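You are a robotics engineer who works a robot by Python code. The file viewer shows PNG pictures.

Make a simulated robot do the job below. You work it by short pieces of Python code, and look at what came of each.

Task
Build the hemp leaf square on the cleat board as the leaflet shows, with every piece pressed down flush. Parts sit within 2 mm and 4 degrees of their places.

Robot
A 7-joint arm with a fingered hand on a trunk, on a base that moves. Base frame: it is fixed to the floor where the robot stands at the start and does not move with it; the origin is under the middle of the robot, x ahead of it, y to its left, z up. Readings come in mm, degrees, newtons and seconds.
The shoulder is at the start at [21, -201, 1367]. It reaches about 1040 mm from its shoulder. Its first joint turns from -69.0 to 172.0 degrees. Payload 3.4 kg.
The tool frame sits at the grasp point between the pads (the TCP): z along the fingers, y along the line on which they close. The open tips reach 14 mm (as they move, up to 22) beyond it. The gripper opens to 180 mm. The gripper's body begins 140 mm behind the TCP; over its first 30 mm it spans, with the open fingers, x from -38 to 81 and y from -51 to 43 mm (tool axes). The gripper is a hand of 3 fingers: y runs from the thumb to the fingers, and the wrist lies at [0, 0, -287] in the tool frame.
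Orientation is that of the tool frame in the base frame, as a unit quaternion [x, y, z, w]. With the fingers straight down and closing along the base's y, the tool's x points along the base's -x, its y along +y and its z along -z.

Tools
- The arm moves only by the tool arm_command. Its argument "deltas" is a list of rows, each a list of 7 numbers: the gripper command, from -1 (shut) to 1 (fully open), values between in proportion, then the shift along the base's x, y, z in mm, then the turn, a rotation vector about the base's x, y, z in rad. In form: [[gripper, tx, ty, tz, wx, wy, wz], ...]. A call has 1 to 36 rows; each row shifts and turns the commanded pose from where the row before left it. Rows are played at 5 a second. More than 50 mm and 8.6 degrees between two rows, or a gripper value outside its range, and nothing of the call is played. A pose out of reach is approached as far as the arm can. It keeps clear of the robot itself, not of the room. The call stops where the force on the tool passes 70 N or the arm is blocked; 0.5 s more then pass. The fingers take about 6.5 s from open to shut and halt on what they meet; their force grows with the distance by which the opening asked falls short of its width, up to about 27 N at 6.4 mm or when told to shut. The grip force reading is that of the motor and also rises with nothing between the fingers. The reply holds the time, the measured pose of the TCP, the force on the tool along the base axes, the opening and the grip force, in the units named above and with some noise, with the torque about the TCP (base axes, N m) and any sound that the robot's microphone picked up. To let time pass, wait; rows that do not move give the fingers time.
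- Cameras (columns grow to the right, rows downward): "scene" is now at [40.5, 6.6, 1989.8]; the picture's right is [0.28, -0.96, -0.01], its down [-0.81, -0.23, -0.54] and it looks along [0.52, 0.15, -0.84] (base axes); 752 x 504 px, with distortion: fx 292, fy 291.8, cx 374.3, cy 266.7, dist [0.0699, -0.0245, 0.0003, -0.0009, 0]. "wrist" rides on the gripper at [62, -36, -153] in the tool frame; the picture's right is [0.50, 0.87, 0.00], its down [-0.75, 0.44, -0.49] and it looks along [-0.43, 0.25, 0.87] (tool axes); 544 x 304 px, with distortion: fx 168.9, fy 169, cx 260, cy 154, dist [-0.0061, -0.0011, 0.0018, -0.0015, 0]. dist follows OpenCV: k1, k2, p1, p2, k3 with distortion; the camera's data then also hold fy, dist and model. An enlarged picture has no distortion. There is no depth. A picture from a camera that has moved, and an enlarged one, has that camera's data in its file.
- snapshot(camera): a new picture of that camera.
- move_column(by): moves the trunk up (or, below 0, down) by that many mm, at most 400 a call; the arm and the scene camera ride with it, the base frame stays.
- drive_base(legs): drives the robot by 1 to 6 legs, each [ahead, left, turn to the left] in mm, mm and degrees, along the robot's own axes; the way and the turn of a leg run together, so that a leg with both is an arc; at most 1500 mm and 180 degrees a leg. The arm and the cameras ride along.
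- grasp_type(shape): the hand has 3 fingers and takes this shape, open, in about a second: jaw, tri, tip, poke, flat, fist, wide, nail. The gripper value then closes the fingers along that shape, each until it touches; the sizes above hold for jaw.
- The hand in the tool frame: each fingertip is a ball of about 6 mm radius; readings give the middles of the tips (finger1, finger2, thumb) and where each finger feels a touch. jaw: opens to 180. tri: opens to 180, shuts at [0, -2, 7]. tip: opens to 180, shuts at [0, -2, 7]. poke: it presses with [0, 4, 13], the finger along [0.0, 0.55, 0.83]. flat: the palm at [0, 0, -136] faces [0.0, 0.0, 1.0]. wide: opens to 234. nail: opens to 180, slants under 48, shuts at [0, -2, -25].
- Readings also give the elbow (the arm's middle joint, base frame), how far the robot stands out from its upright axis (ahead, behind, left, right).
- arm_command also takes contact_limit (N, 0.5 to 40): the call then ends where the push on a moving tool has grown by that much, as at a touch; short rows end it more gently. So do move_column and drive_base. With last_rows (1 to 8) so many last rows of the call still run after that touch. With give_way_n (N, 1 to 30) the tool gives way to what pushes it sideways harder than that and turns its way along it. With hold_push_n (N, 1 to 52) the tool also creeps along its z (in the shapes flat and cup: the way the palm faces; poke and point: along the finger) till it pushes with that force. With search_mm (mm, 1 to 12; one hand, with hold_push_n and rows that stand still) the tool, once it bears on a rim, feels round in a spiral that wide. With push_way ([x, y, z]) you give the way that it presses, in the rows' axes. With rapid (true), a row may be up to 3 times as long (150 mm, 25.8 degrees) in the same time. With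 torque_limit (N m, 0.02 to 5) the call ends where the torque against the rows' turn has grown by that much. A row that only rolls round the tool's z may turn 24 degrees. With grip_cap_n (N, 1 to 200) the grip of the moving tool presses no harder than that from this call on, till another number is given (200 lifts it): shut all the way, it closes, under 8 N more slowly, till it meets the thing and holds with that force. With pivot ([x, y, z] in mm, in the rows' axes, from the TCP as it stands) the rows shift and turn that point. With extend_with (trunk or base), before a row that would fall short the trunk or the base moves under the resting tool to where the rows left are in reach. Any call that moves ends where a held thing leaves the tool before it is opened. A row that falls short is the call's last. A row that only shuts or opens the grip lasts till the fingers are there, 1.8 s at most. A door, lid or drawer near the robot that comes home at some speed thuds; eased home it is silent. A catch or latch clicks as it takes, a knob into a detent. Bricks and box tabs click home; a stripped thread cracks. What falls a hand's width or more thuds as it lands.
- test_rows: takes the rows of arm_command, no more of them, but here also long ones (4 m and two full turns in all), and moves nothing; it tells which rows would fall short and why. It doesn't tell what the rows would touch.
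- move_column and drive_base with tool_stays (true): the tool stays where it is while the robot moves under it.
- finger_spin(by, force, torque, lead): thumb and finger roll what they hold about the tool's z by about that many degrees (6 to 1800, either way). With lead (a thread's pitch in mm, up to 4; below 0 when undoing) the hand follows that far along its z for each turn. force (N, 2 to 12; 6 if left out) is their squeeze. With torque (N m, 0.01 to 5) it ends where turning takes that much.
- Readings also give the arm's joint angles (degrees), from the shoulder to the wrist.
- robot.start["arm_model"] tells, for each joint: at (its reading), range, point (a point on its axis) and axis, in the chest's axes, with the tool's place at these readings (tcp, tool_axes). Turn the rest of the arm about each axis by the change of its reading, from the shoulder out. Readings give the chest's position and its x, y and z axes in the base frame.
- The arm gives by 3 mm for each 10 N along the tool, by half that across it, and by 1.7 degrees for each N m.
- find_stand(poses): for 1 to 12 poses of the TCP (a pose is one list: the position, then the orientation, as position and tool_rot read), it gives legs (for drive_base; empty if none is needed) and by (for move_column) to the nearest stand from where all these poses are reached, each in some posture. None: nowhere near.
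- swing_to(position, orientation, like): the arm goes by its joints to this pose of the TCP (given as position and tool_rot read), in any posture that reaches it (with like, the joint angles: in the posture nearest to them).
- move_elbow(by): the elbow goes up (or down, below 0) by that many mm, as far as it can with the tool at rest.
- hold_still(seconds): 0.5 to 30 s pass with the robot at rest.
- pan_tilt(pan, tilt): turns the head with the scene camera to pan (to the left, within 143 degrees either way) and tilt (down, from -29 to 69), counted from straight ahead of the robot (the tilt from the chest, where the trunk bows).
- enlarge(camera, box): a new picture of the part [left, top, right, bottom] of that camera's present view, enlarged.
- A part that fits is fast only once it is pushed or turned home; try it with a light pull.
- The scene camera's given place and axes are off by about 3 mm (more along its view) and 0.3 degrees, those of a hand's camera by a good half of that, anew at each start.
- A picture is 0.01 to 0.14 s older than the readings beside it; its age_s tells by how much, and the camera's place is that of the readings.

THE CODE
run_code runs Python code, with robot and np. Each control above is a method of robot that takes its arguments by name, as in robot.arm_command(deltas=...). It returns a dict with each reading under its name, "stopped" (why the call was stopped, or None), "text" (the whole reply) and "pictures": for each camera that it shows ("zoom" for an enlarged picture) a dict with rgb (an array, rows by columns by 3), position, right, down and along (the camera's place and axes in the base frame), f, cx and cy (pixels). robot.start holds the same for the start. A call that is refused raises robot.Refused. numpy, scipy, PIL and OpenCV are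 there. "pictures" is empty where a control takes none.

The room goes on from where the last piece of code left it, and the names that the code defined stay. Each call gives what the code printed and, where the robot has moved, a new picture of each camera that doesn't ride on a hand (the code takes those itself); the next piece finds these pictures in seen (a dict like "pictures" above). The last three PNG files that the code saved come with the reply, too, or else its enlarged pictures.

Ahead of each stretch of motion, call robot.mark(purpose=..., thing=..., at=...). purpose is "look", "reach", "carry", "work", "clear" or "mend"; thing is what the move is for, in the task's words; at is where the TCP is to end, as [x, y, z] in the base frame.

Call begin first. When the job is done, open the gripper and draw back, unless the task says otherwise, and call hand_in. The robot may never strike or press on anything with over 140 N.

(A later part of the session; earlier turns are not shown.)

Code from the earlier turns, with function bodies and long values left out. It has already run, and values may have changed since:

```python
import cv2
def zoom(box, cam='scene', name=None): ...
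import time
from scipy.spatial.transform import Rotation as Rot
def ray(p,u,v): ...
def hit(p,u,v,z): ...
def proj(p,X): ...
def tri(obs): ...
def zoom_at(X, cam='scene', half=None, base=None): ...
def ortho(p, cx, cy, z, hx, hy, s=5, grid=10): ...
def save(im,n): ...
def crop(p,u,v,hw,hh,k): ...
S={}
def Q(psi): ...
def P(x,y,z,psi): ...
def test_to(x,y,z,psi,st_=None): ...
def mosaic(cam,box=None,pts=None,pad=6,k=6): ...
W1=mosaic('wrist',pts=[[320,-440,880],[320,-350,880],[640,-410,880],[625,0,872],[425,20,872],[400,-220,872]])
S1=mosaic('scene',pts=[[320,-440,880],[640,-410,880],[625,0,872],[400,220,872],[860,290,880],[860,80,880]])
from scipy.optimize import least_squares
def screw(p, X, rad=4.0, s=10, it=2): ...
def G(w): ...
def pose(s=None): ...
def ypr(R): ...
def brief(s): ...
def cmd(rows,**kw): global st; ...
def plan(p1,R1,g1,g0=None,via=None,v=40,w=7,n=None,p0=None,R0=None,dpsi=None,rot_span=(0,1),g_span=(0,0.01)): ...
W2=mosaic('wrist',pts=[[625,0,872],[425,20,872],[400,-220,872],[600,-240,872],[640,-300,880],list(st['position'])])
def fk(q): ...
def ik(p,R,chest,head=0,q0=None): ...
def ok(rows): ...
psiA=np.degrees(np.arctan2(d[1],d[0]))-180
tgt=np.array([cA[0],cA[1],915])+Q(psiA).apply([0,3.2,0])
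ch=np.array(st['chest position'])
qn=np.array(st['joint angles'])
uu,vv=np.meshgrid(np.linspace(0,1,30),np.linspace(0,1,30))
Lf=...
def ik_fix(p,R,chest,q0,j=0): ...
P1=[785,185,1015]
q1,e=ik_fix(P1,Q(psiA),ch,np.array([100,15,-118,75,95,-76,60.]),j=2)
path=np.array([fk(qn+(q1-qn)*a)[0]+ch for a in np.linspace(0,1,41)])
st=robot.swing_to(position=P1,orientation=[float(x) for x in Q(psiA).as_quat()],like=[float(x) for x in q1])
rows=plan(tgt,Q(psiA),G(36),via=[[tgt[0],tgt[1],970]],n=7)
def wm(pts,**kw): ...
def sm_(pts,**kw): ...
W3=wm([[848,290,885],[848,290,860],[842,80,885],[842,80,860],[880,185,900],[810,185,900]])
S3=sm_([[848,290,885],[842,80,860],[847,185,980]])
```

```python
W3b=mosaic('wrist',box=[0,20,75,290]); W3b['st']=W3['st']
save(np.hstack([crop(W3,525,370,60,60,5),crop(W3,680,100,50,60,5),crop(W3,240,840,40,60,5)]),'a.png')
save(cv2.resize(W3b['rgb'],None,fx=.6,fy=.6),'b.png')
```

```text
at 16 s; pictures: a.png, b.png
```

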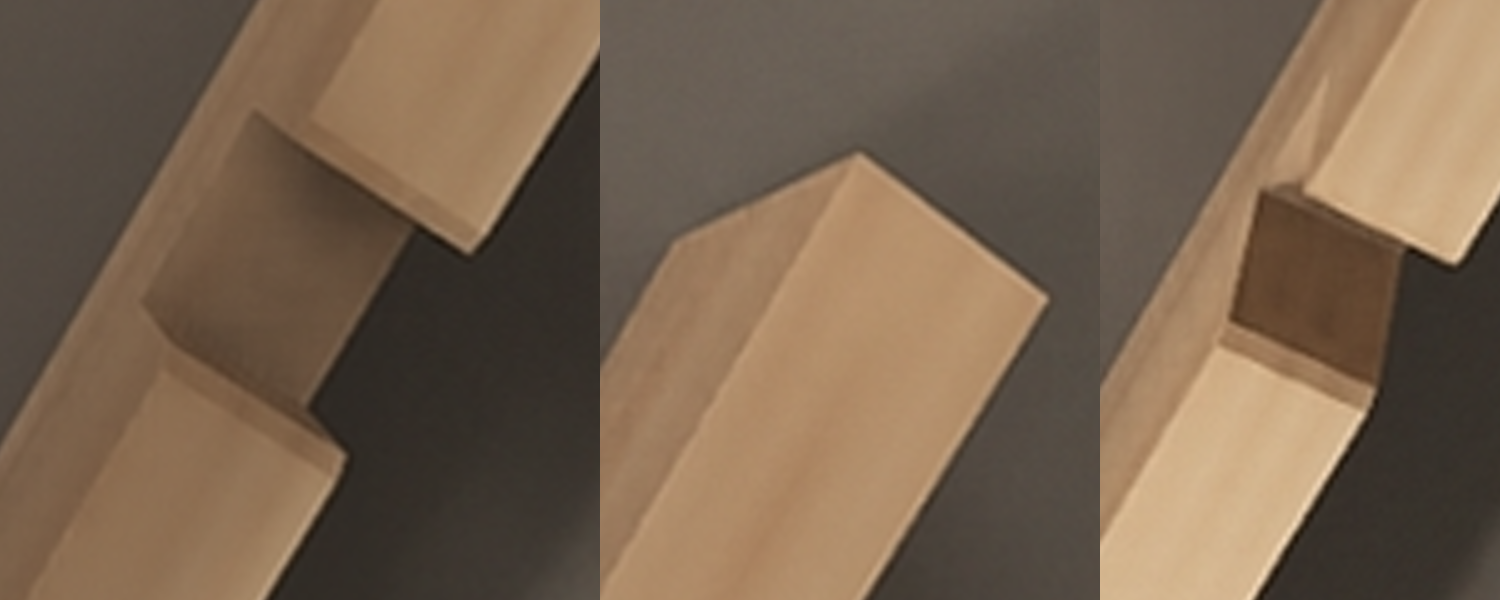

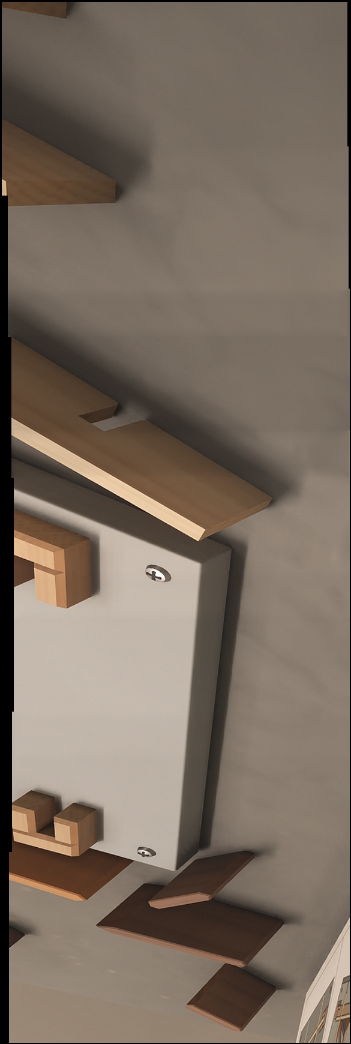

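```python
open('fit.py','w').write(r'''
import numpy as np, cv2
from scipy.spatial.transform import Rotation as Rot
from scipy.spatial import ConvexHull
from scipy import ndimage as ndi
from scipy.optimize import least_squares
def prism_edges(a,b):
    n=len(a);E=[]
    for i in range(n): E+=[(a[i],a[(i+1)%n]),(b[i],b[(i+1)%n]),(a[i],b[i])]
    return E
def box(x0,x1,y0,y1,z0,z1): return np.array([[x,y,z] for x in (x0,x1) for y in (y0,y1) for z in (z0,z1)],float)
def shape(kind,P,solids=False):
    t=P['t']/2;h=P['h'];S=[]
    if kind in('up','down'):
        L=P['L']/2;p=P['pitch']/2;w=P['nw']/2;c=P['nc'];d=h-P['nd']
        pr=[(-L,0),(L,0),(L,h)]
        for m in (p,-p): pr+=[(m+w+c,h),(m+w,h-c),(m+w,d),(m-w,d),(m-w,h-c),(m-w-c,h)]
        pr+=[(-L,h)];pr=np.array(pr)
        if solids: S=[box(-L,L,-t,t,0,d),box(-L,-p-w,-t,t,0,h-c),box(p+w,L,-t,t,0,h-c),box(-p+w,p-w,-t,t,0,h-c),box(-L,-p-w-c,-t,t,0,h),box(p+w+c,L,-t,t,0,h),box(-p+w+c,p-w-c,-t,t,0,h)]
        if kind=='down':
            pr[:,1]=h-pr[:,1]
            for s in S: s[:,2]=h-s[:,2]
        E=prism_edges([(x,-t,z) for x,z in pr],[(x,t,z) for x,z in pr])
    elif kind in('diag','hinge','key'):
        L=P[kind+'L']/2;a=P[kind+'a'];b=P[kind+'b'];t=P['ti']/2;h=P['hi']
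        pr=[(L,0),(L-a,t),(-L+b,t),(-L,0),(-L+b,-t),(L-a,-t)]
        lo=[(x,y,0) for x,y in pr];hi=[(x,y,h) for x,y in pr]
        E=prism_edges(lo,hi);S=[np.array(lo+hi)]
    elif kind=='board':
        a=P['bL']/2;b=P['bW']/2;pr=[(a,b),(-a,b),(-a,-b),(a,-b)]
        E=[((*pr[i],0),(*pr[(i+1)%4],0)) for i in range(4)];S=[box(-a,a,-b,b,-12,0)]
        ch=P['ch'];c=P['cc'];g=P['cg']/2;o=P['co']/2;e=P['ce']/2
        for sx in(1,-1):
            for sy in(1,-1):
                y=sy*P['pitch']/2
                for (x0,x1,y0,y1) in [(P['ci'],e,y+g,y+o),(P['ci'],e,y-o,y-g),(e,P['cx'],y-o,y+o)]:
                    q=lambda m,z:[(sx*(x0+m),y0+m,z),(sx*(x1-m),y0+m,z),(sx*(x1-m),y1-m,z),(sx*(x0+m),y1-m,z)]
                    E+=prism_edges(q(0,0),q(0,ch-c));S.append(np.array(q(0,0)+q(0,ch-c)+q(c,ch)))
                cx,cy=sx*P['sx'],sy*P['sy'];r=P['sr']
                cir=[(cx+r*np.cos(k*np.pi/8),cy+r*np.sin(k*np.pi/8),P['sz']) for k in range(17)]
                E+=[(cir[k],cir[k+1]) for k in range(16)]
    return (np.array(E,float),S) if solids else np.array(E,float)
PK=['x','y','z','yaw','rx','ry']
def opose(n,P):
    z=P[n+'.z']+(P[P['_ref'][n]] if P['_ref'].get(n) else 0)
    return np.array([P[n+'.x'],P[n+'.y'],z]),Rot.from_euler('ZYX',[P[n+'.yaw'],P[n+'.ry'],P[n+'.rx']],degrees=True).as_matrix()
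def campose(v,P):
    R=np.array([v['right'],v['down'],v['along']]).T;U,_,Vt=np.linalg.svd(R);R=U@Vt;p=np.array(v['position'],float)
    d=np.array([P.get(v['cam']+'.%d'%i,0.)+P.get(v['id']+'.%d'%i,0.) for i in range(6)])
    return p+R@d[:3],R@Rot.from_rotvec(np.radians(d[3:])).as_matrix()
def corrected(v,P):
    p,R=campose(v,P);o=dict(v);o.update(position=p,right=R[:,0],down=R[:,1],along=R[:,2],f=v['f']*(1+P.get(v['cam']+'.f',0)/100));return o
def pj(v,cp,X,P):
    c=(X-cp[0])@cp[1];return c[:,:2]/c[:,2:]*v['f']*(1+P.get(v['cam']+'.f',0)/100)+[v['cx'],v['cy']]
def wedges(n,P,cache=None):
    k=P['_kind'][n]
    if cache is None: E=shape(k,P)
    else:
        if k not in cache: cache[k]=shape(k,P)
        E=cache[k]
    p,R=opose(n,P);return E@R.T+p
def mask(v):
    if 'mask' not in v:
        im=cv2.GaussianBlur(v['rgb'],(0,0),1).astype(int);m=(im[...,1]>im[...,0]+10)
        m=ndi.binary_opening(m,iterations=1)|(v['rgb'].sum(2)==0)
        v['mask']=ndi.binary_dilation(m,iterations=5)
    return v['mask']
def samples(v,P,names,occ=None,step=5):
    cp=campose(v,P);H=[]
    for n in (occ or names):
        p,R=opose(n,P)
        H+=[ConvexHull(s@R.T+p).equations for s in shape(P['_kind'][n],P,True)[1]]
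    out=[];m=mask(v)
    for n in names:
        E=wedges(n,P);okz=(((E-cp[0])@cp[1])[...,2]>20).all(1)
        a=pj(v,cp,E[:,0],P);b=pj(v,cp,E[:,1],P);ln=np.linalg.norm(b-a,axis=1)
        ei=[];fr=[]
        for i in np.where(okz&(ln>2.5))[0]:
            k=int(min(max(1,ln[i]//step),60));ei+=[i]*k;fr+=list((np.arange(k)+1)/(k+1))
        if not ei: continue
        ei=np.array(ei);fr=np.array(fr);X=E[ei,0]+(E[ei,1]-E[ei,0])*fr[:,None];uv=pj(v,cp,X,P)
        tg=(b-a)[ei]/ln[ei,None]
        ok=(uv[:,0]>5)&(uv[:,1]>5)&(uv[:,0]<m.shape[1]-6)&(uv[:,1]<m.shape[0]-6)
        ok[ok]=~m[uv[ok,1].astype(int),uv[ok,0].astype(int)]
        D=cp[0]-X
        for eq in H:
            num=-(X@eq[:,:3].T+eq[:,3]+0.02);den=D@eq[:,:3].T
            tt=num/np.where(np.abs(den)<1e-9,1e-9,den)
            t1=np.where(den>=0,tt,np.inf).min(1);t0=np.where(den<0,tt,-np.inf).max(1)
            ok&=~(np.maximum(t0,0)<np.minimum(t1,1))
        if ok.any(): out.append(dict(n=n,ei=ei[ok],fr=fr[ok],uv=uv[ok],tg=tg[ok]))
    return out
def measure(v,sm,r,thr=3.5):
    if 'fl' not in v: v['fl']=cv2.GaussianBlur(v['rgb'].astype(np.float32),(0,0),0.6)
    im=v['fl'];ds=np.arange(-r-1,r+1.01,.25)
    alluv=np.vstack([s['uv'] for s in sm]) if sm else None
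    for s in sm:
        nr=np.c_[-s['tg'][:,1],s['tg'][:,0]];pr=0
        for k in(-1.5,-.5,.5,1.5):
            q=(s['uv']+k*s['tg'])[:,None]+ds[None,:,None]*nr[:,None]
            pr=pr+cv2.remap(im,q[...,0].astype(np.float32),q[...,1].astype(np.float32),cv2.INTER_CUBIC)/4
        g=np.linalg.norm(pr[:,4:]-pr[:,:-4],axis=2);d=ds[2:-2]
        pk=np.zeros_like(g);pk[:,1:-1]=g[:,1:-1]*((g[:,1:-1]>=g[:,2:])&(g[:,1:-1]>g[:,:-2]))
        j=np.clip(np.argmax(np.sqrt(np.maximum(pk-thr*.7,0))*np.exp(-.5*(d/(r*.7))**2),1),1,len(d)-2);i=np.arange(len(j))
        a,b,c=g[i,j-1],g[i,j],g[i,j+1];off=d[j]+.25*np.clip(.5*(a-c)/(a-2*b+c-1e-9),-1,1)
        s['nr']=nr;s['off']=off;s['m']=s['uv']+off[:,None]*nr;s['w']=np.clip((pk[i,j]-thr)/14,0,1)**.5
    return sm
def fit(P,views,free,radii=(6,3,2),prior=None,occ=None,verbose=True,link=None):
    P=dict(P);prior=prior or {}
    for r in radii:
        M=[(v,measure(v,samples(v,P,names,occ=occ and list(set(occ)|set(names))),r)) for v,names in views]
        def res(x):
            Qp=dict(P);Qp.update(zip(free,x))
            if link: link(Qp)
            out=[];cache={};Ew={}
            for v,sm in M:
                cp=campose(v,Qp)
                for s in sm:
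                    if s['n'] not in Ew: Ew[s['n']]=wedges(s['n'],Qp,cache)
                    E=Ew[s['n']][s['ei']];X=E[:,0]+(E[:,1]-E[:,0])*s['fr'][:,None]
                    e=((pj(v,cp,X,Qp)-s['m'])*s['nr']).sum(1);c=max(.4,r/5)
                    out.append(s['w']*np.sign(e)*c*np.sqrt(np.log1p((e/c)**2)))
            out.append(np.array([(Qp[k]-m)/sg for k,(m,sg) in prior.items()]))
            return np.concatenate(out)
        x0=np.array([P.get(k,0.) for k in free])
        so=least_squares(lambda d:res(x0+d),np.zeros(len(free)),max_nfev=12,x_scale='jac')
        P.update(zip(free,x0+so.x))
        if link: link(P)
    sd=np.sqrt(np.diag(np.linalg.pinv(so.jac.T@so.jac)))
    if verbose:
        print('n',len(so.fun),'rms %.3f'%np.sqrt(np.mean(so.fun**2)),' '.join('%s=%.2f(%.2f)'%(k,P[k],s) for k,s in zip(free,sd)))
    return P
def overlay(v,P,names,k=1,occ=None,box=None,pad=30):
    sm=samples(v,P,names,occ=occ and list(set(occ)|set(names)),step=3);uv=np.vstack([s['uv'] for s in sm])
    if box is None: box=[*np.maximum(uv.min(0)-pad,0),*np.minimum(uv.max(0)+pad,v['rgb'].shape[1::-1])]
    l,t,r,b=box;M=np.array([[k,0,-l*k],[0,k,-t*k]],float)
    im=cv2.warpAffine(np.ascontiguousarray(v['rgb']),M,(int((r-l)*k),int((b-t)*k)),flags=cv2.INTER_CUBIC)
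    for u,w in (uv-[l,t])*k: cv2.circle(im,(int(u*16),int(w*16)),10,(0,255,255),-1,cv2.LINE_AA,4)
    return im
''')
import sys,importlib; sys.path.insert(0,'.')
import fit as F; importlib.reload(F)
PP=dict(t=7,h=21,ti=7,hi=21,L=196,pitch=106,nw=7.2,nc=.8,nd=10.5,diagL=140,diaga=3.5,diagb=3.5,hingeL=71.8,hingea=8.45,hingeb=1.45,keyL=38,keya=3.5,keyb=3.5,
 bL=238.5,bW=200,ch=8,cc=1,cg=7.5,co=26,ce=196.5,ci=78,cx=110,sx=106,sy=87,sr=4.05,sz=0.3,table=862.5,_kind={},_ref={})
def add(n,kind,x,y,yaw,z=0,ref='table'):
    PP['_kind'][n]=kind;PP['_ref'][n]=ref;PP.update({n+'.x':x,n+'.y':y,n+'.z':z,n+'.yaw':yaw,n+'.rx':0.,n+'.ry':0.})
def add2(n,kind,a,b):
    a=np.array(a,float);b=np.array(b,float);d=a-b;add(n,kind,*((a+b)/2),np.degrees(np.arctan2(d[1],d[0])))
add('bd','board',510.4,-109.5,83.95,872.8,None)
add('A','up',844.5,185.6,88.55);add('B','up',496.2,188.8,-10.8);add('C','down',500.4,137.1,-7.15);add('D','down',543.6,62,-20.6)
add2('dg','diag',(566.8,-262.6),(431.3,-225.2))
add2('h1','hinge',(567,-290.6),(638.8,-301.3));add2('h2','hinge',(496.3,-391.2),(435.7,-353.7));add2('h3','hinge',(403,-358.1),(334,-375.5));add2('h4','hinge',(423,-434),(355,-413.5))
add2('k1','key',(625,-228.2),(595.7,-252.5));add2('k2','key',(633,-400),(603.5,-373.8))
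for n,v,c in [('W1',W1,'wrist'),('W2',W2,'wrist'),('W3',W3,'wrist'),('W3',W3b,'wrist'),('S1',S1,'scene'),('S3',S3,'scene')]+[('S0',v,'scene') for v in S.values()]: v['id']=n;v['cam']=c
ALL=list(PP['_kind'])
t0=time.time()
P1=F.fit(PP,[(W3,['A'])],['A.x','A.y','A.yaw'],radii=(20,10,6))
P1=F.fit(P1,[(W3,['A'])],['A.x','A.y','A.yaw','t','h','L','pitch','nw','nc','nd'],radii=(6,3,2,1.5))
P2=F.fit(PP,[(W2,['bd'])],['bd.x','bd.y','bd.yaw','bL','bW'],radii=(10,6))
P2=F.fit(P2,[(W2,['bd'])],['bd.x','bd.y','bd.yaw','bL','bW','ch','cg','co','ce','ci','cx','sx','sy','sr','pitch'],radii=(5,3,2))
print(time.time()-t0)
save(F.overlay(W3,P1,['A'],1.3),'a.png');save(F.overlay(W2,P2,['bd'],3,box=[350,50,700,520]),'b.png')
```

```text
n 503 rms 0.984 A.x=843.93(0.01) A.y=187.89(0.03) A.yaw=88.59(0.01)
n 507 rms 0.165 A.x=843.48(0.03) A.y=188.49(0.07) A.yaw=88.62(0.01) t=7.06(0.02) h=23.92(0.20) L=194.77(0.23) pitch=105.18(0.13) nw=7.17(0.06) nc=-0.00(0.04) nd=11.96(0.19)
n 685 rms 0.855 bd.x=509.37(0.03) bd.y=-109.85(0.04) bd.yaw=84.14(0.02) bL=240.28(0.09) bW=200.43(0.08)
n 672 rms 0.283 bd.x=509.32(0.04) bd.y=-109.67(0.04) bd.yaw=84.13(0.02) bL=240.42(0.10) bW=200.35(0.09) ch=8.09(0.20) cg=8.42(0.15) co=25.27(0.11) ce=197.50(0.14) ci=79.04(0.13) cx=110.87(0.08) sx=106.55(0.11) sy=87.42(0.09) sr=4.02(0.07) pitch=106.34(0.09)
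0.5753488540649414
at 16 s; pictures: a.png, b.png
```

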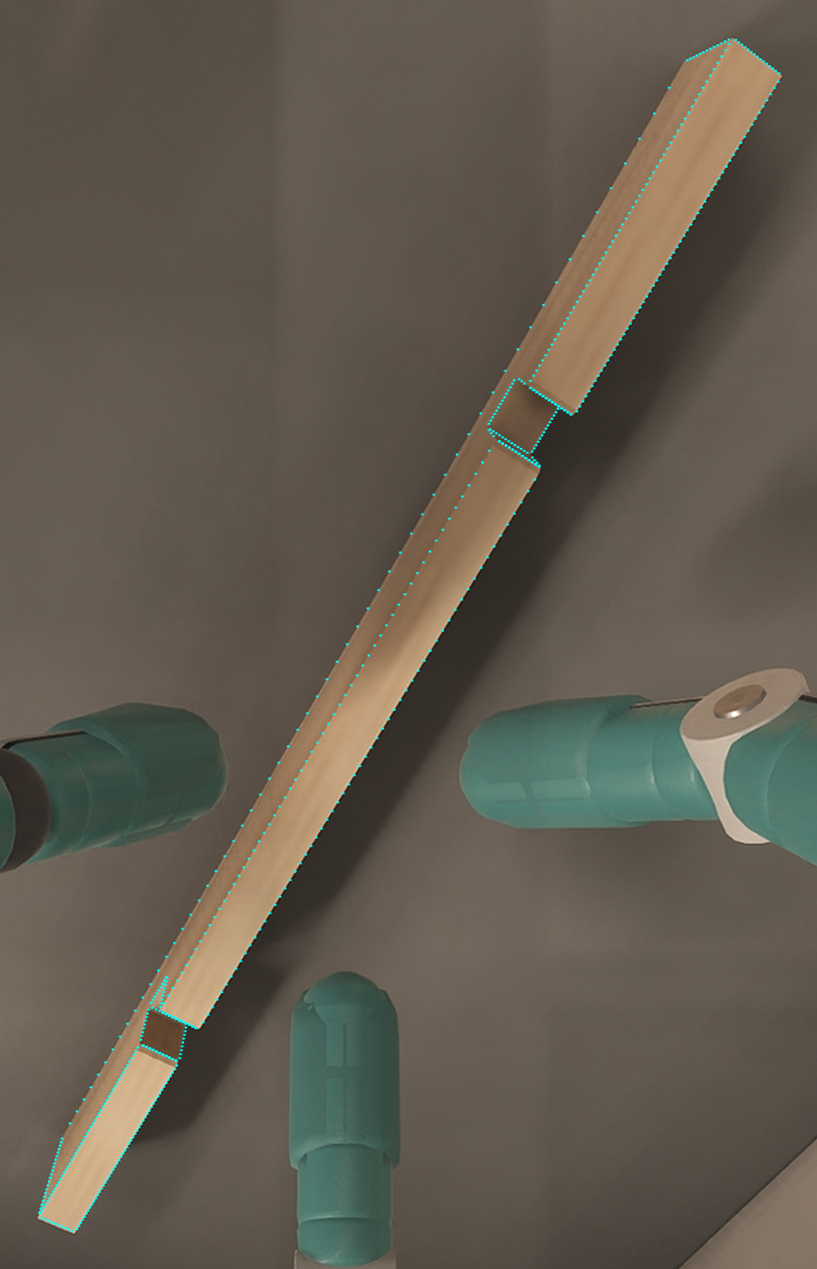

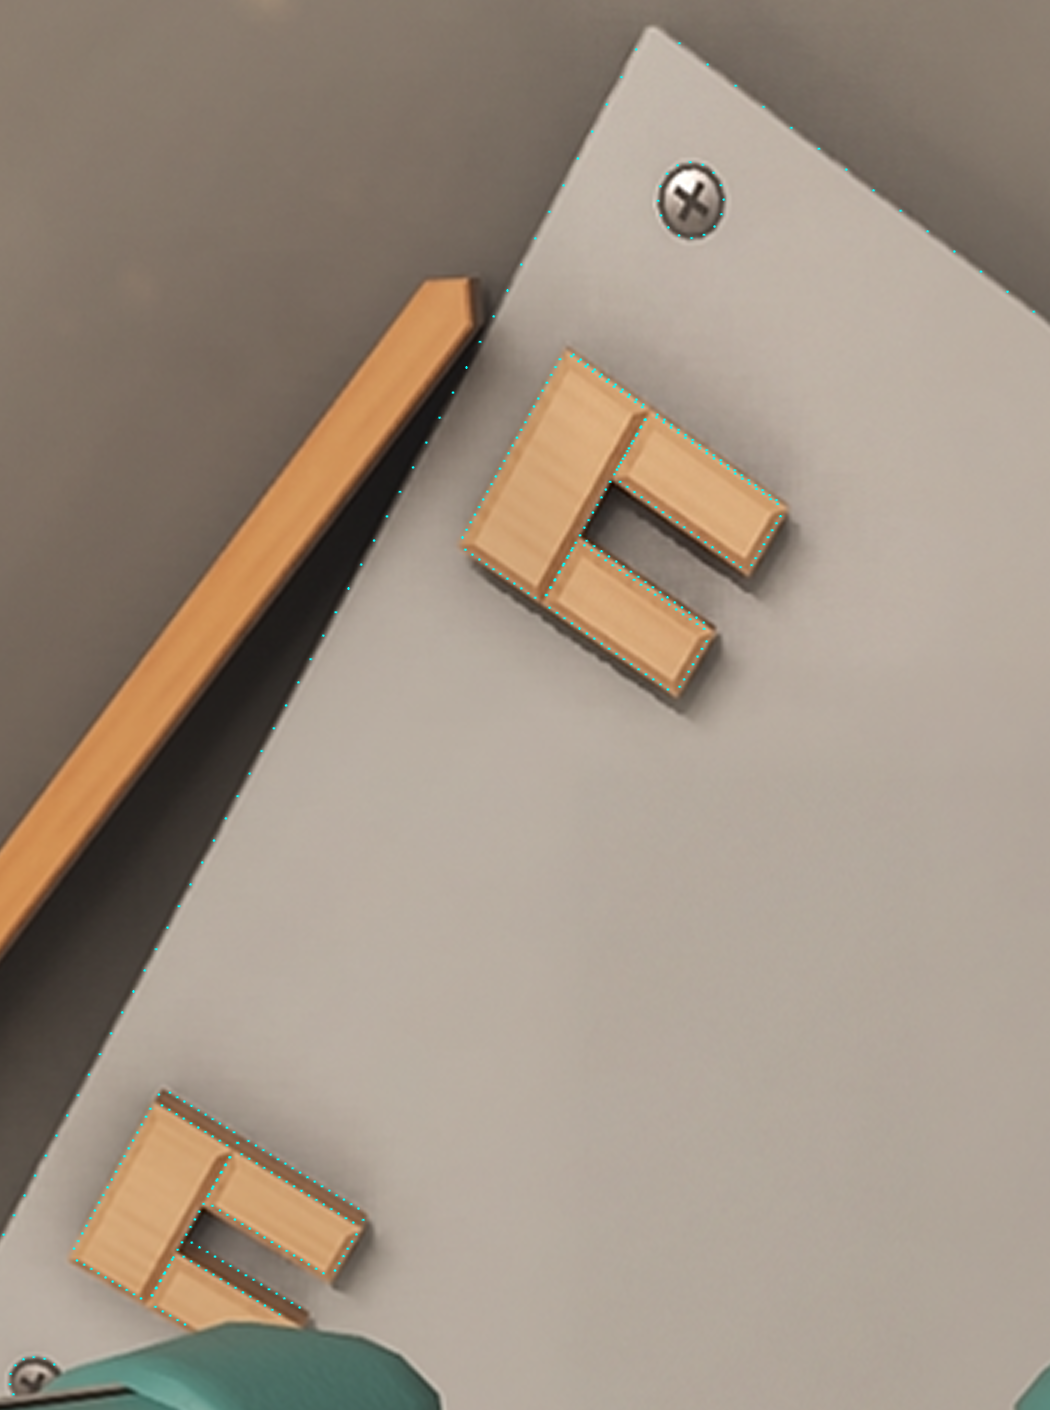

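```python
PP.update(h=24,hi=24,nd=12,table=860.6,nc=.8,nw=7.3,bL=240,bW=200,cg=8.0,co=25.5,ce=197,ci=78.6,cx=110.6,sx=106.2,sy=87.2,cc=1.2)
PP['bd.yaw']=84.05
DK=['dg','h1','h2','h3','h4','k1','k2']
views=[(W1,['bd','D','C']+DK),(W2,['bd','dg','h1','D','C']),(W3,['A']),(W3b,['bd','D','k1','h1','k2']),(S1,ALL),(S3,['A']),(S['bc'],['bd','dg','k1','h1','D']),(S['BCD'],['B','C','D']),(S['A'],['A']),(S['h2'],['h2','h3','h4','k2'])]
cam6=lambda n:[n+'.%d'%i for i in range(6)]
def campri(n,a,b): return {n+'.%d'%i:(0,a if i<3 else b) for i in range(6)}
xyy=lambda n:[n+'.x',n+'.y',n+'.yaw']
PG=dict(PP)
PG=F.fit(PG,[(S1,ALL)],sum([xyy(n) for n in ALL],[]),radii=(4,3,2),verbose=False)
ids=['W1','W2','W3','S0','S3','S1']
for i in ids[:-1]:
    PG=F.fit(PG,[v for v in views if v[0]['id']==i and v[0] is not W3b],cam6(i),radii=(20,12,8,5,3) if i=='W3' else (8,5,3,2),prior=campri(i,1,.1),occ=ALL)
PG=F.fit(PG,[v for v in views if v[0]['id']=='W3'],cam6('W3'),radii=(12,8,5,3),prior=campri('W3',1,.1),occ=ALL)
shp=['t','h','ti','hi','L','pitch','nw','nd','diagL','diaga','diagb','hingeL','hingea','hingeb','keyL','keya','keyb','bL','bW','ch','cg','co','ce','ci','cx','sx','sy','sr','table','bd.z']
free=shp+sum([xyy(n) for n in ALL],[])+sum([cam6(i) for i in ['wrist','scene']+ids],[])
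pri={**campri('wrist',1.5,.17),**campri('scene',3,.3)}
for i in ids: pri.update(campri(i,.3 if i!='S0' else 1,.04))
PG=F.fit(PG,views,free,radii=(4,3,2,1.5),prior=pri,occ=ALL)
save(F.overlay(W1,PG,DK,2),'a.png');save(F.overlay(W3b,PG,['bd','D','k1','h1','k2'],1,occ=ALL),'b.png')
```

```text
n 1682 rms 0.389 W1.0=1.22(0.27) W1.1=-0.91(0.32) W1.2=1.11(0.16) W1.3=0.01(0.04) W1.4=-0.04(0.03) W1.5=0.17(0.01)
n 1234 rms 0.348 W2.0=0.65(0.32) W2.1=0.13(0.42) W2.2=1.91(0.11) W2.3=0.00(0.05) W2.4=-0.15(0.04) W2.5=0.18(0.02)
n 519 rms 0.323 W3.0=1.47(0.20) W3.1=1.79(0.21) W3.2=2.48(0.07) W3.3=-0.07(0.06) W3.4=-0.04(0.05) W3.5=0.19(0.03)
n 1955 rms 0.266 S0.0=-0.62(0.69) S0.1=-0.45(0.49) S0.2=0.38(0.20) S0.3=-0.06(0.02) S0.4=0.00(0.03) S0.5=0.00(0.02)
n 186 rms 0.225 S3.0=0.07(0.92) S3.1=-0.12(0.91) S3.2=0.16(0.97) S3.3=-0.01(0.04) S3.4=-0.00(0.04) S3.5=0.01(0.06)
n 1578 rms 0.492 W3.0=1.24(0.07) W3.1=1.41(0.04) W3.2=1.12(0.09) W3.3=-0.12(0.01) W3.4=0.08(0.02) W3.5=0.28(0.01)
n 8719 rms 0.223 t=7.12(0.02) h=23.56(0.05) ti=6.75(0.03) hi=23.46(0.06) L=196.45(0.24) pitch=106.30(0.13) nw=7.27(0.04) nd=11.73(0.07) diagL=139.16(0.45) diaga=2.39(0.57) diagb=3.44(0.33) hingeL=71.71(0.13) hingea=8.95(0.32) hingeb=2.27(0.17) keyL=38.63(0.16) keya=3.35(0.14) keyb=2.37(0.20) bL=239.81(0.27) bW=199.86(0.23) ch=9.03(0.04) cg=7.61(0.06) co=25.66(0.05) ce=197.18(0.24) ci=78.56(0.10) cx=110.61(0.13) sx=106.26(0.13) sy=87.19(0.11) sr=4.03(0.04) table=861.37(1.48) bd.z=873.03(1.47) bd.x=509.15(0.55) bd.y=-109.58(0.63) bd.yaw=84.13(0.08) A.x=843.73(0.67) A.y=188.19(0.58) A.yaw=88.70(0.09) B.x=493.19(0.81) B.y=189.66(0.80) B.yaw=-10.69(0.09) C.x=498.05(0.75) C.y=137.82(0.76) C.yaw=-6.92(0.09) D.x=541.38(0.64) D.y=62.76(0.67) D.yaw=-20.31(0.09) dg.x=497.82(0.57) dg.y=-244.39(0.63) dg.yaw=-15.10(0.09) h1.x=602.07(0.46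) h1.y=-295.38(0.50) h1.yaw=171.51(0.14) h2.x=465.71(0.62) h2.y=-372.78(0.69) h2.yaw=-31.79(0.14) h3.x=367.60(0.70) h3.y=-367.69(0.81) h3.yaw=14.74(0.13) h4.x=388.08(0.72) h4.y=-424.43(0.80) h4.yaw=-16.61(0.14) k1.x=608.99(0.45) k1.y=-239.93(0.50) k1.yaw=42.46(0.22) k2.x=617.73(0.50) k2.y=-386.27(0.51) k2.yaw=-42.05(0.33) wrist.0=-0.19(0.74) wrist.1=-0.83(0.92) wrist.2=0.40(1.19) wrist.3=-0.05(0.03) wrist.4=0.10(0.05) wrist.5=-0.02(0.08) scene.0=0.17(1.27) scene.1=-2.08(1.30) scene.2=-2.29(1.61) scene.3=-0.19(0.04) scene.4=-0.14(0.06) scene.5=-0.21(0.08) W1.0=-0.07(0.26) W1.1=-0.22(0.25) W1.2=-0.16(0.24) W1.3=0.03(0.03) W1.4=0.04(0.03) W1.5=-0.03(0.03) W2.0=0.07(0.25) W2.1=0.06(0.26) W2.2=0.45(0.20) W2.3=-0.00(0.03) W2.4=-0.05(0.03) W2.5=0.02(0.03) W3.0=-0.01(0.30) W3.1=0.13(0.29) W3.2=-0.27(0.26) W3.3=-0.03(0.03) W3.4=0.02(0.03) W3.5=0.01(0.03) S0.0=0.17(0.66) S0.1=-0.09(0.59) S0.2=-0.20(0.43) S0.3=-0.01(0.03) S0.4=0.01(0.03) S0.5=-0.01(0.03) S3.0=-0.02(0.29) S3.1=-0.01(0.29) S3.2=0.02(0.30) S3.3=0.00(0.03) S3.4=-0.01(0.03) S3.5=0.01(0.03) S1.0=0.01(0.29) S1.1=-0.01(0.28) S1.2=-0.02(0.29) S1.3=0.01(0.03) S1.4=-0.01(0.03) S1.5=0.00(0.03)
at 16 s; pictures: a.png, b.png
```

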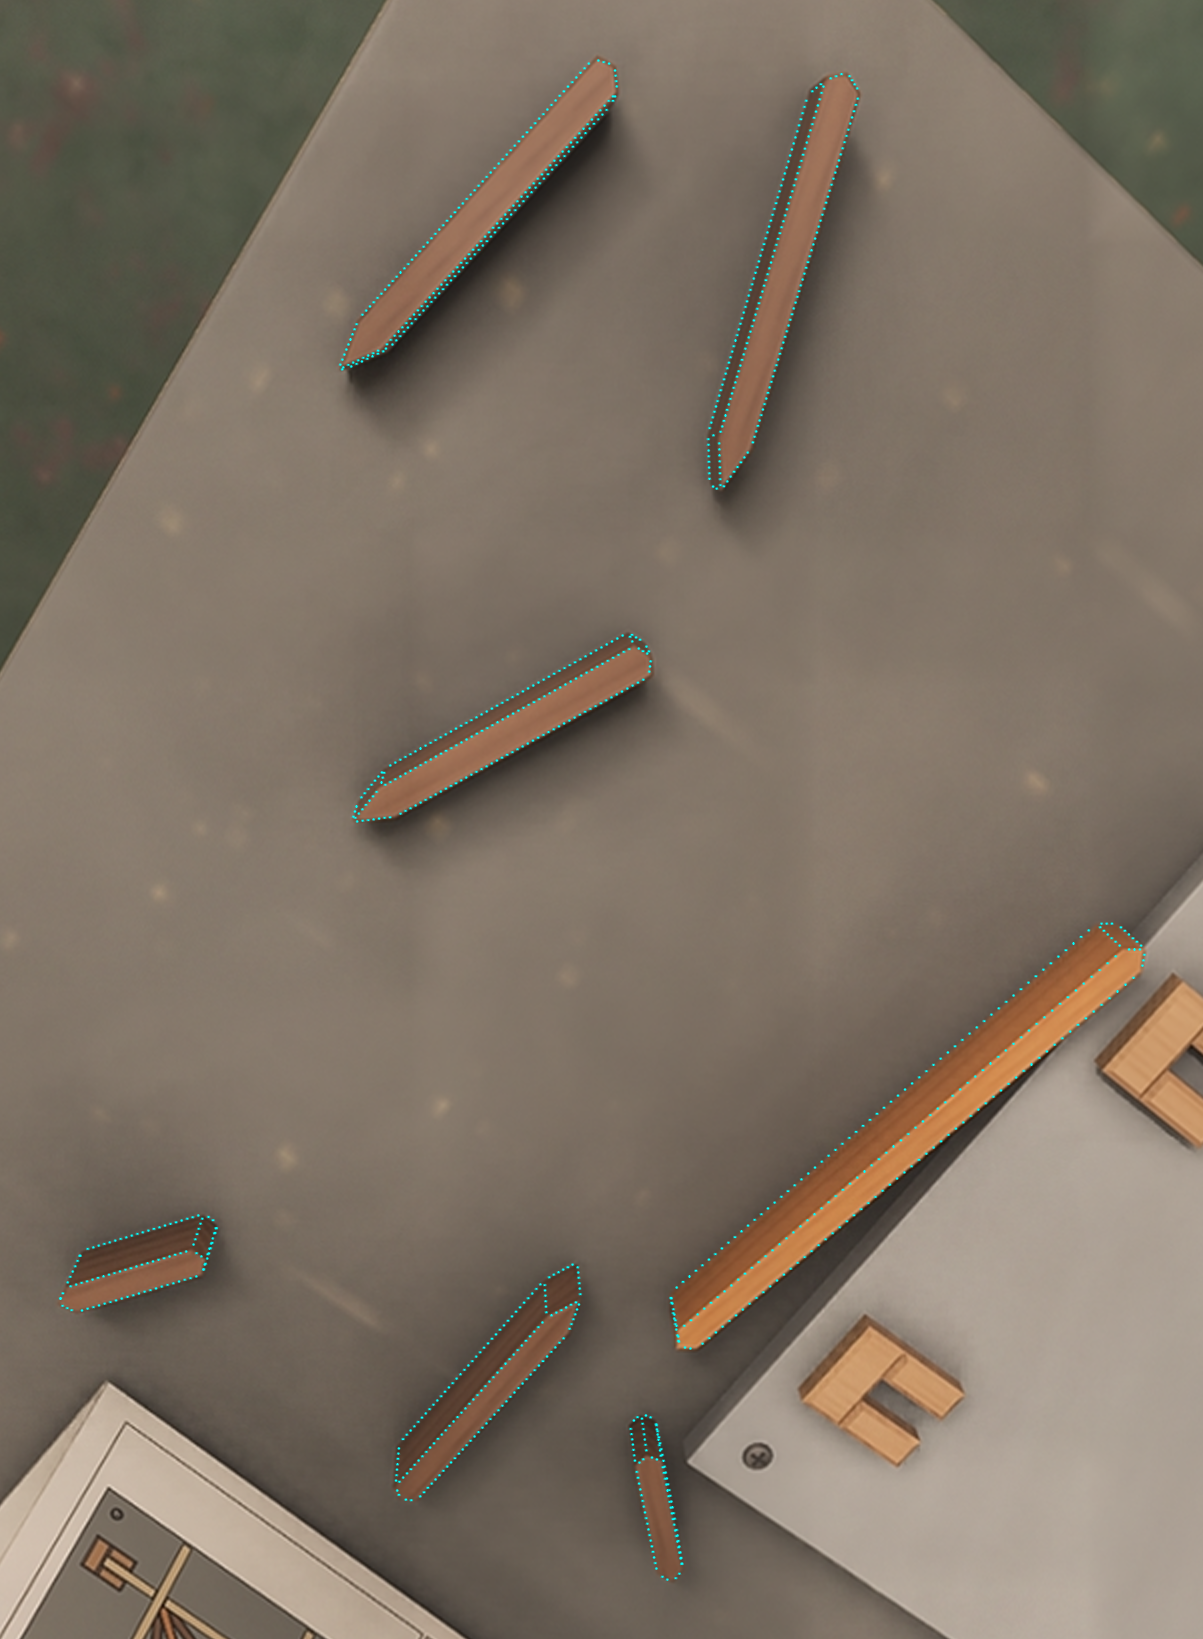

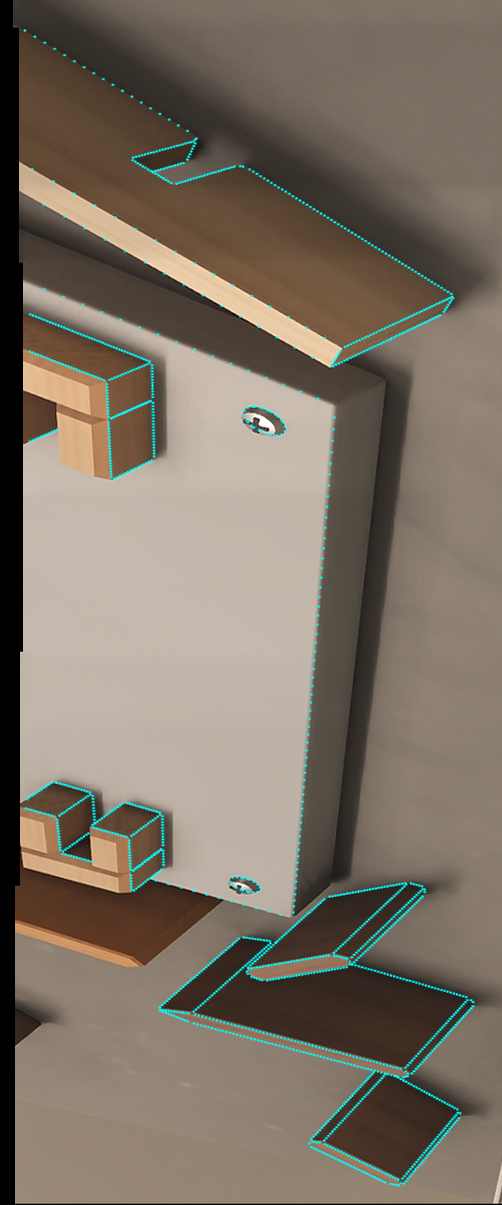

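```python
tl=np.radians(29.48); c30,s30=np.cos(np.pi/6),.5
Rtc=np.array([[s30,c30,0],[-c30*np.cos(tl),s30*np.cos(tl),-np.sin(tl)],[-c30*np.sin(tl),s30*np.sin(tl),np.cos(tl)]]).T
ptc=np.array([62.35,-36,-153.3])
def tool_of(w):
    R=Rot.from_matrix(np.array([w['right'],w['down'],w['along']]).T@Rtc.T); return np.array(w['position'])-R.apply(ptc),R
def cpose(): return tool_of(robot.snapshot(camera='wrist')['pictures']['wrist'])
p,R=cpose(); print(p,ypr(R))
def drawtips(v,P,k=3,hw=200):
    vc=F.corrected(v,P); p,R=tool_of(v); u0,v0=proj(vc,p+R.apply([0,0,7])); im=crop(v,u0,v0,hw,hw*.8,k)
    for t in v['st']['fingertips']:
        X=p+R.apply(t); d=X-vc['position']; d/=np.linalg.norm(d); a=np.cross(d,[0,0,1]);a/=np.linalg.norm(a);b=np.cross(d,a)
        th=np.linspace(0,2*np.pi,60); uv=(proj(vc,X+6*(np.cos(th)[:,None]*a+np.sin(th)[:,None]*b))-[u0-hw,v0-hw*.8])*k
        for u,w in uv: cv2.circle(im,(int(u),int(w)),1,(255,0,0),-1)
    return im
save(drawtips(W3,PG,2.5),'a.png'); save(drawtips(S3,PG,6,60),'b.png')
```

```text
[847.47 184.78 913.71] [-91.49  -0.02  -0.15]
at 16 s; pictures: a.png, b.png
```

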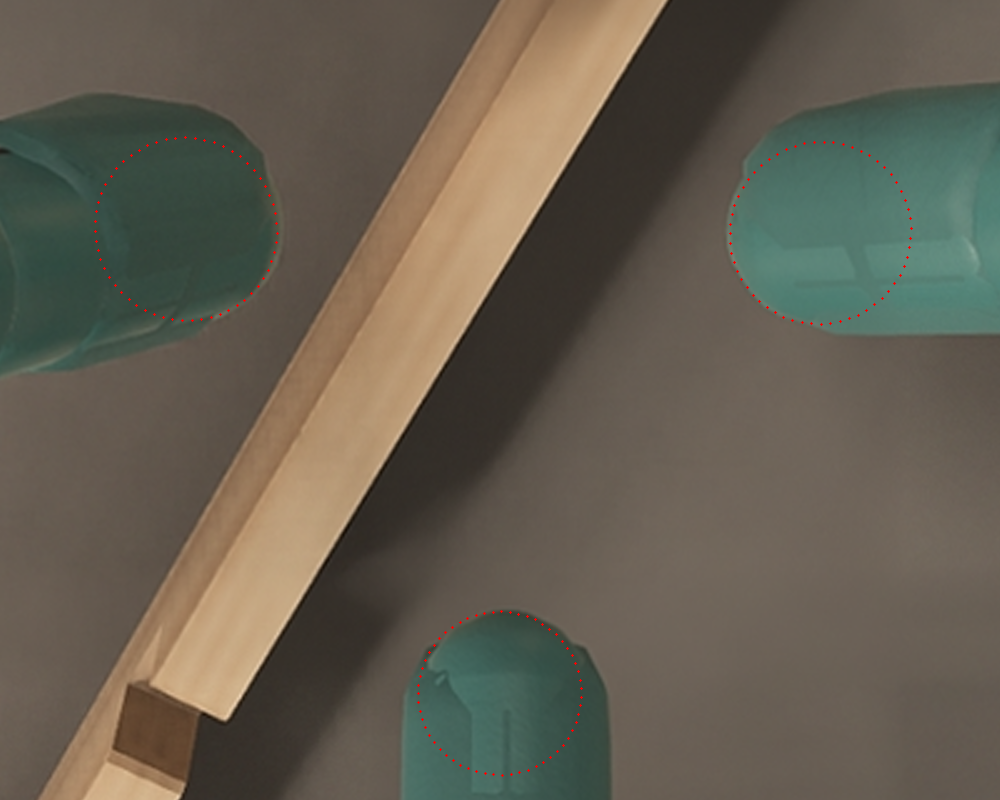

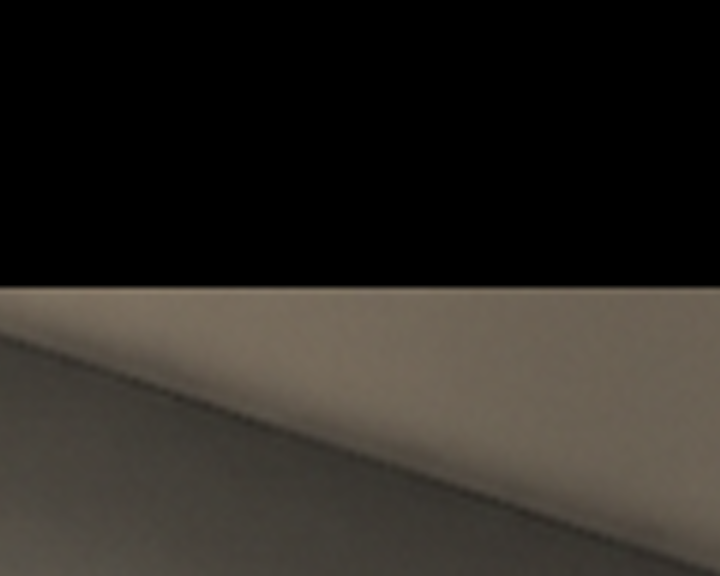

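```python
def go(p1,R1,g,via=None,n=None,extra=None,check=True,v=40,w=7,dpsi=None,rot_span=(0,1),g0=None,g_span=(0,.01),**kw):
    p0,R0=cpose()
    rows=plan(np.array(p1,float),R1,g,via=via,n=n,p0=p0,R0=R0,v=v,w=w,dpsi=dpsi,rot_span=rot_span,g0=g0,g_span=g_span)+(extra or [])
    if check and not ok(rows): raise RuntimeError('out of reach')
    cmd(rows,**kw); p,R=cpose(); print('  cam pose',p,ypr(R),'err',p-p1,np.degrees((R*R1.inv()).as_rotvec()),'q',st['joint angles']); return st
RA=Q(PG['A.yaw']-180); pA=np.array([PG['A.x'],PG['A.y'],884])+RA.apply([0,3.2,0])
go(pA,RA,G(26),n=4,check=False)
vid=[3]
def look(names,P,cam='wrist',extra=None,pad=6):
    pts=np.vstack([F.wedges(n,P).reshape(-1,3) for n in names]+([extra] if extra is not None else []))
    v=(wm if cam=='wrist' else sm_)(pts,pad=pad); vid[0]+=1; v['id']=cam[0].upper()+str(vid[0]); V[v['id']]=v; return v
V={}
def intool(n,P,v):
    p,R=tool_of(v); q,M=F.opose(n,P); Rr=R.inv()*Rot.from_matrix(M)
    top=R.inv().apply(q+M@[0,0,P['h']]-p)
    print(n,'top centre in tool',top,'axis',Rr.apply([1,0,0])*57.3,'up',Rr.apply([0,0,1])*57.3); return R.inv().apply(q-p),Rr
W4=look(['A'],PG)
P1=F.fit(PG,[(W4,['A'])],xyy('A')+['A.z'],radii=(8,4,2,1.5)); intool('A',P1,W4)
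save(drawtips(W4,PG,2),'a.png')
```

```text
t 17.1 pos [847.1, 188.4, 884.3] ypr [-91.13  -0.24   0.08] F [-0.3, 0.2, -0.3] T [-0.01, 0.0, 0.01] w 26.3 gf 0.1 tips [[16.3, 9.7, 7.5], [-17.1, 10.4, 7.1], [0.0, -19.2, 7.4]] stop None {"joints allow a turn about the tool's z of": [130.0, -220.0]}
  cam pose [847.51 186.89 885.33] [-91.12  -0.29  -0.01] err [ 0.58 -1.22  1.33] [-0.29 -0.01  0.18] q [85.9, 3.2, -118.7, 55.8, 103.0, -64.0, 52.2]
n 540 rms 0.160 A.x=843.91(0.01) A.y=187.68(0.02) A.yaw=88.70(0.01) A.z=1.06(0.05)
A top centre in tool [ 0.72 -3.62 -0.66] axis [57.3   0.19 -0.29] up [ -0.29   0.02 -57.3 ]
at 17 s; pictures: scene, a.png
```

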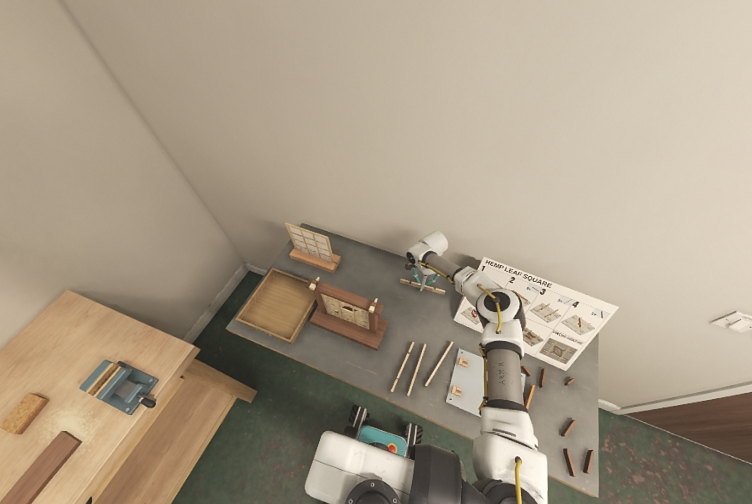

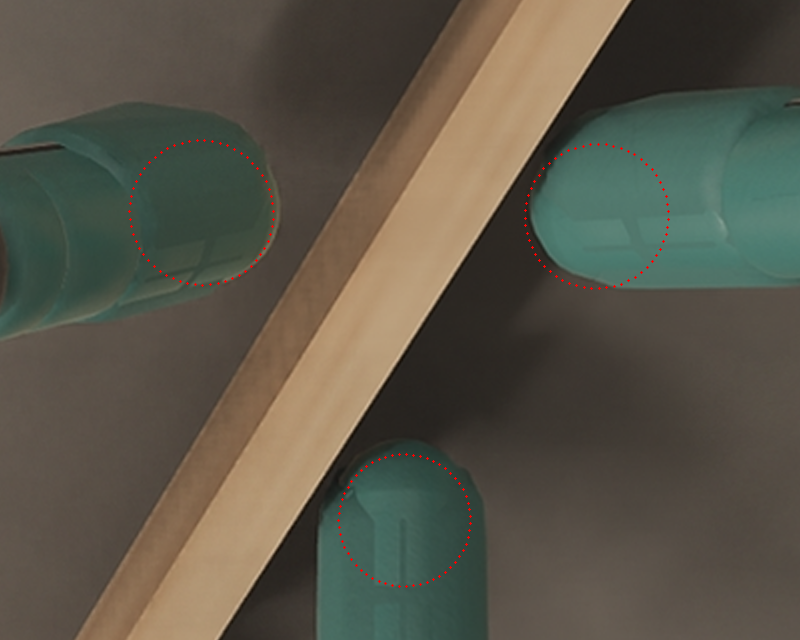

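```python
Z6=[0,0,0,0,0,0]
cmd([[-1]+Z6],grip_cap_n=15); print(st['text'])
W5=look(['A'],PG)
pose6=lambda n:[n+'.'+k for k in F.PK]
P1=F.fit(P1,[(W5,['A'])],pose6('A'),radii=(10,6,3,2,1.5)); gA=intool('A',P1,W5)
save(np.hstack([drawtips(W5,PG,2)]),'a.png')
```

```text
t 18.7 pos [847.1, 188.3, 884.1] ypr [-91.13  -0.24   0.08] F [-1.5, 0.4, -0.5] T [0.01, -0.01, 0.01] w 6.3 gf 14.9 tips [[3.5, 3.8, 7.6], [-4.7, 4.4, 5.4], [-0.1, -10.2, 6.7]] stop None {'mean force': [0.31, -0.01, 0.14], 'touch': [None, None, [-0.4, -7.3, 7.6]], "joints allow a turn about the tool's z of": [130.0, -220.0]}
t: 18.7
position: [847.1, 188.3, 884.1]
tool_rot: [0.714, 0.7, -0.002, 0.001]
force: [-1.5, 0.4, -0.5]
mean force: [0.31, -0.01, 0.14]
wrist_torque: [0.01, -0.01, 0.01]
width: 6.3
grasp_force: 14.9
shape: jaw
fingertips: [[3.5, 3.8, 7.6], [-4.7, 4.4, 5.4], [-0.1, -10.2, 6.7]]
touch: [-, -, [-0.4, -7.3, 7.6]]
joint angles: [85.9, 3.2, -118.7, 55.8, 103.1, -63.9, 52.2]
elbow: [561.9, 2.8, 1322.1]
joints allow a turn about the tool's z of: [130.0, -220.0]
trunk travel left (down, up): [-473.0, 69.0]
robot x, y, heading: [152.7, 197.5, 0.2]
stands out: [740.0, 285.0, 270.0, 284.0]
chest position: [164.1, 191.5, 1367.0]
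chest axes: [[1.0, 0.0061, -0.0063], [-0.0061, 1.0, 0.0021], [0.0063, -0.002, 1.0]]
head pan, tilt: [16.0, 57.4]
n 510 rms 0.136 A.x=844.13(0.02) A.y=187.20(0.02) A.z=2.07(0.06) A.yaw=90.06(0.01) A.rx=-1.57(0.06) A.ry=-0.14(0.05)
A top centre in tool [ 0.26 -4.02 -1.86] axis [57.29 -1.19 -0.42] up [ -0.46  -1.55 -57.28]
at 19 s; pictures: scene, a.png
```

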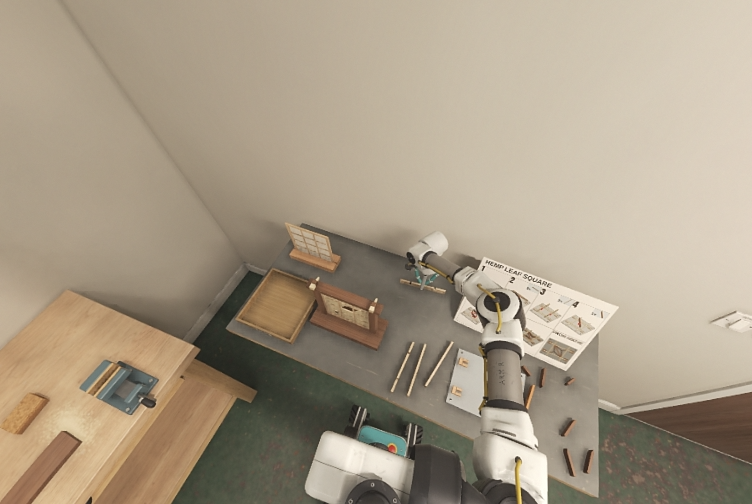

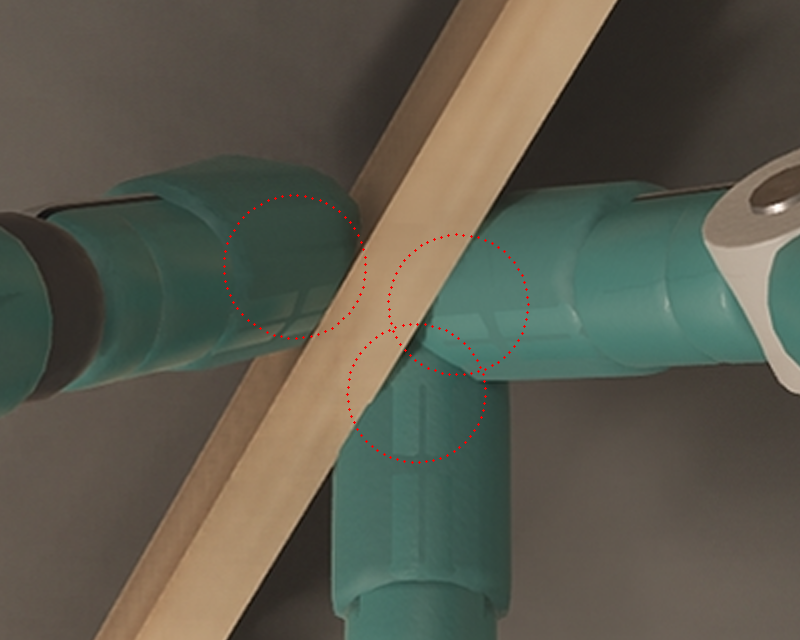

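```python
def bdpt(x,y,z=0,P=None):
    p,R=F.opose('bd',P or PG); return p+R@np.array([x,y,z],float)
def Rz(a): return Rot.from_euler('z',a,degrees=True)
def tool_for(q,Ro,g):
    R=Ro*g[1].inv(); return q-R.apply(g[0]),R
qA=bdpt(0,-53.15,0); print(qA)
pT,RT=tool_for(qA,Rz(PG['bd.yaw']),gA); print(pT,ypr(RT))
robot.mark(purpose='carry',thing='far frame strip with notches up',at=[round(float(x)) for x in pT])
p,R=cpose()
go(p+[-15,0,65],R,-1,via=[p+[0,0,50]],n=5)
st=robot.drive_base(legs=[[-155,-25,0]]); brief(st)
go(pT+[0,0,22],RT,-1,via=[[575,110,965],pT+[0,0,70]],n=15)
```

```text
[ 562.02 -115.02  873.03]
[ 565.92 -115.78  894.62] [-97.06  -0.26   1.59]
t 20.2 pos [832.2, 186.4, 948.9] ypr [-91.13  -0.32   0.  ] F [0.2, 0.3, -0.3] T [0.02, -0.01, -0.03] w 0.0 gf 1.4 tips [[4.1, 3.3, 7.7], [-4.8, 3.3, 8.0], [0.1, -6.8, 7.8]] stop stopped in row 5: the held thing left the tool; the commanded pose is now the measured one {"joints allow a turn about the tool's z of": [120.0, -230.0], 'stopped in row 5': 'the held thing left the tool; the commanded pose is now the measured one'}
  cam pose [832.49 188.67 949.53] [-91.06  -0.27  -0.21] err [-0.01  1.87 -0.59] [ 0.01 -0.2   0.06] q [93.8, 7.8, -118.5, 68.1, 104.3, -65.8, 57.9]
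t 22.5 pos [677.3, 158.7, 948.5] ypr [-91.46  -0.4    0.09] F [-0.4, -0.6, 0.3] T [-0.01, 0.06, 0.01] w 0.0 gf 3.2 tips [[4.6, 2.4, 7.7], [-5.3, 2.0, 6.4], [0.5, -7.0, 6.8]] stop None {}
t 25.8 pos [565.0, -117.0, 915.9] ypr [-96.97  -0.55   1.66] F [0.3, 0.2, -0.2] T [0.0, 0.01, -0.04] w 0.0 gf 3.3 tips [[5.5, 0.9, 7.3], [-5.3, 2.0, 6.4], [0.5, -7.0, 6.8]] stop None {"joints allow a turn about the tool's z of": [110.0, -230.0]}
  cam pose [ 566.29 -115.75  917.89] [-96.93  -0.49   1.73] err [0.37 0.03 1.28] [-0.22  0.13  0.13] q [96.6, 47.2, -123.8, 101.1, 89.7, -62.2, 59.5]
at 26 s; pictures: scene
```

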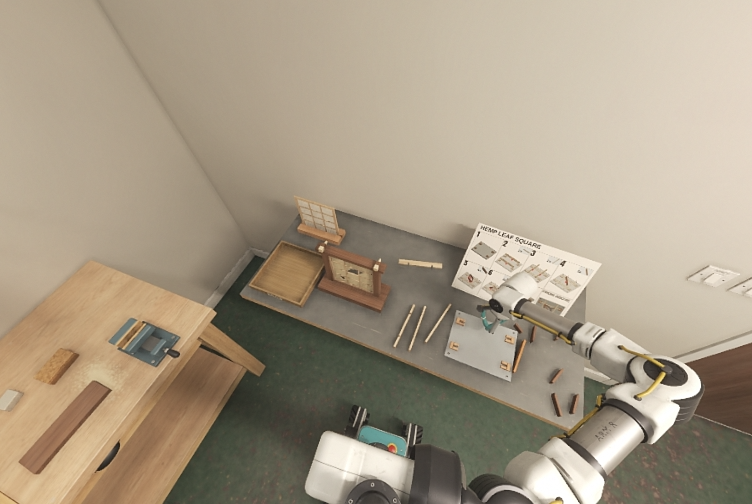

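```python
_cmd0=cmd
def cmd(rows,allow=False,**kw):
    s=_cmd0(rows,**kw)
    if s['stopped'] and not allow: raise RuntimeError(s['stopped'])
    return s
S6=look(ALL,PG,'scene',pad=15)
W6=look(['bd','dg','k1','h1','k2'],PG)
u,v=proj(S6,[844,186,880]); save(crop(S6,u,v,180,100,3),'a.png'); save(W6['rgb'],'b.png')
```

```text
at 26 s; pictures: a.png, b.png
```

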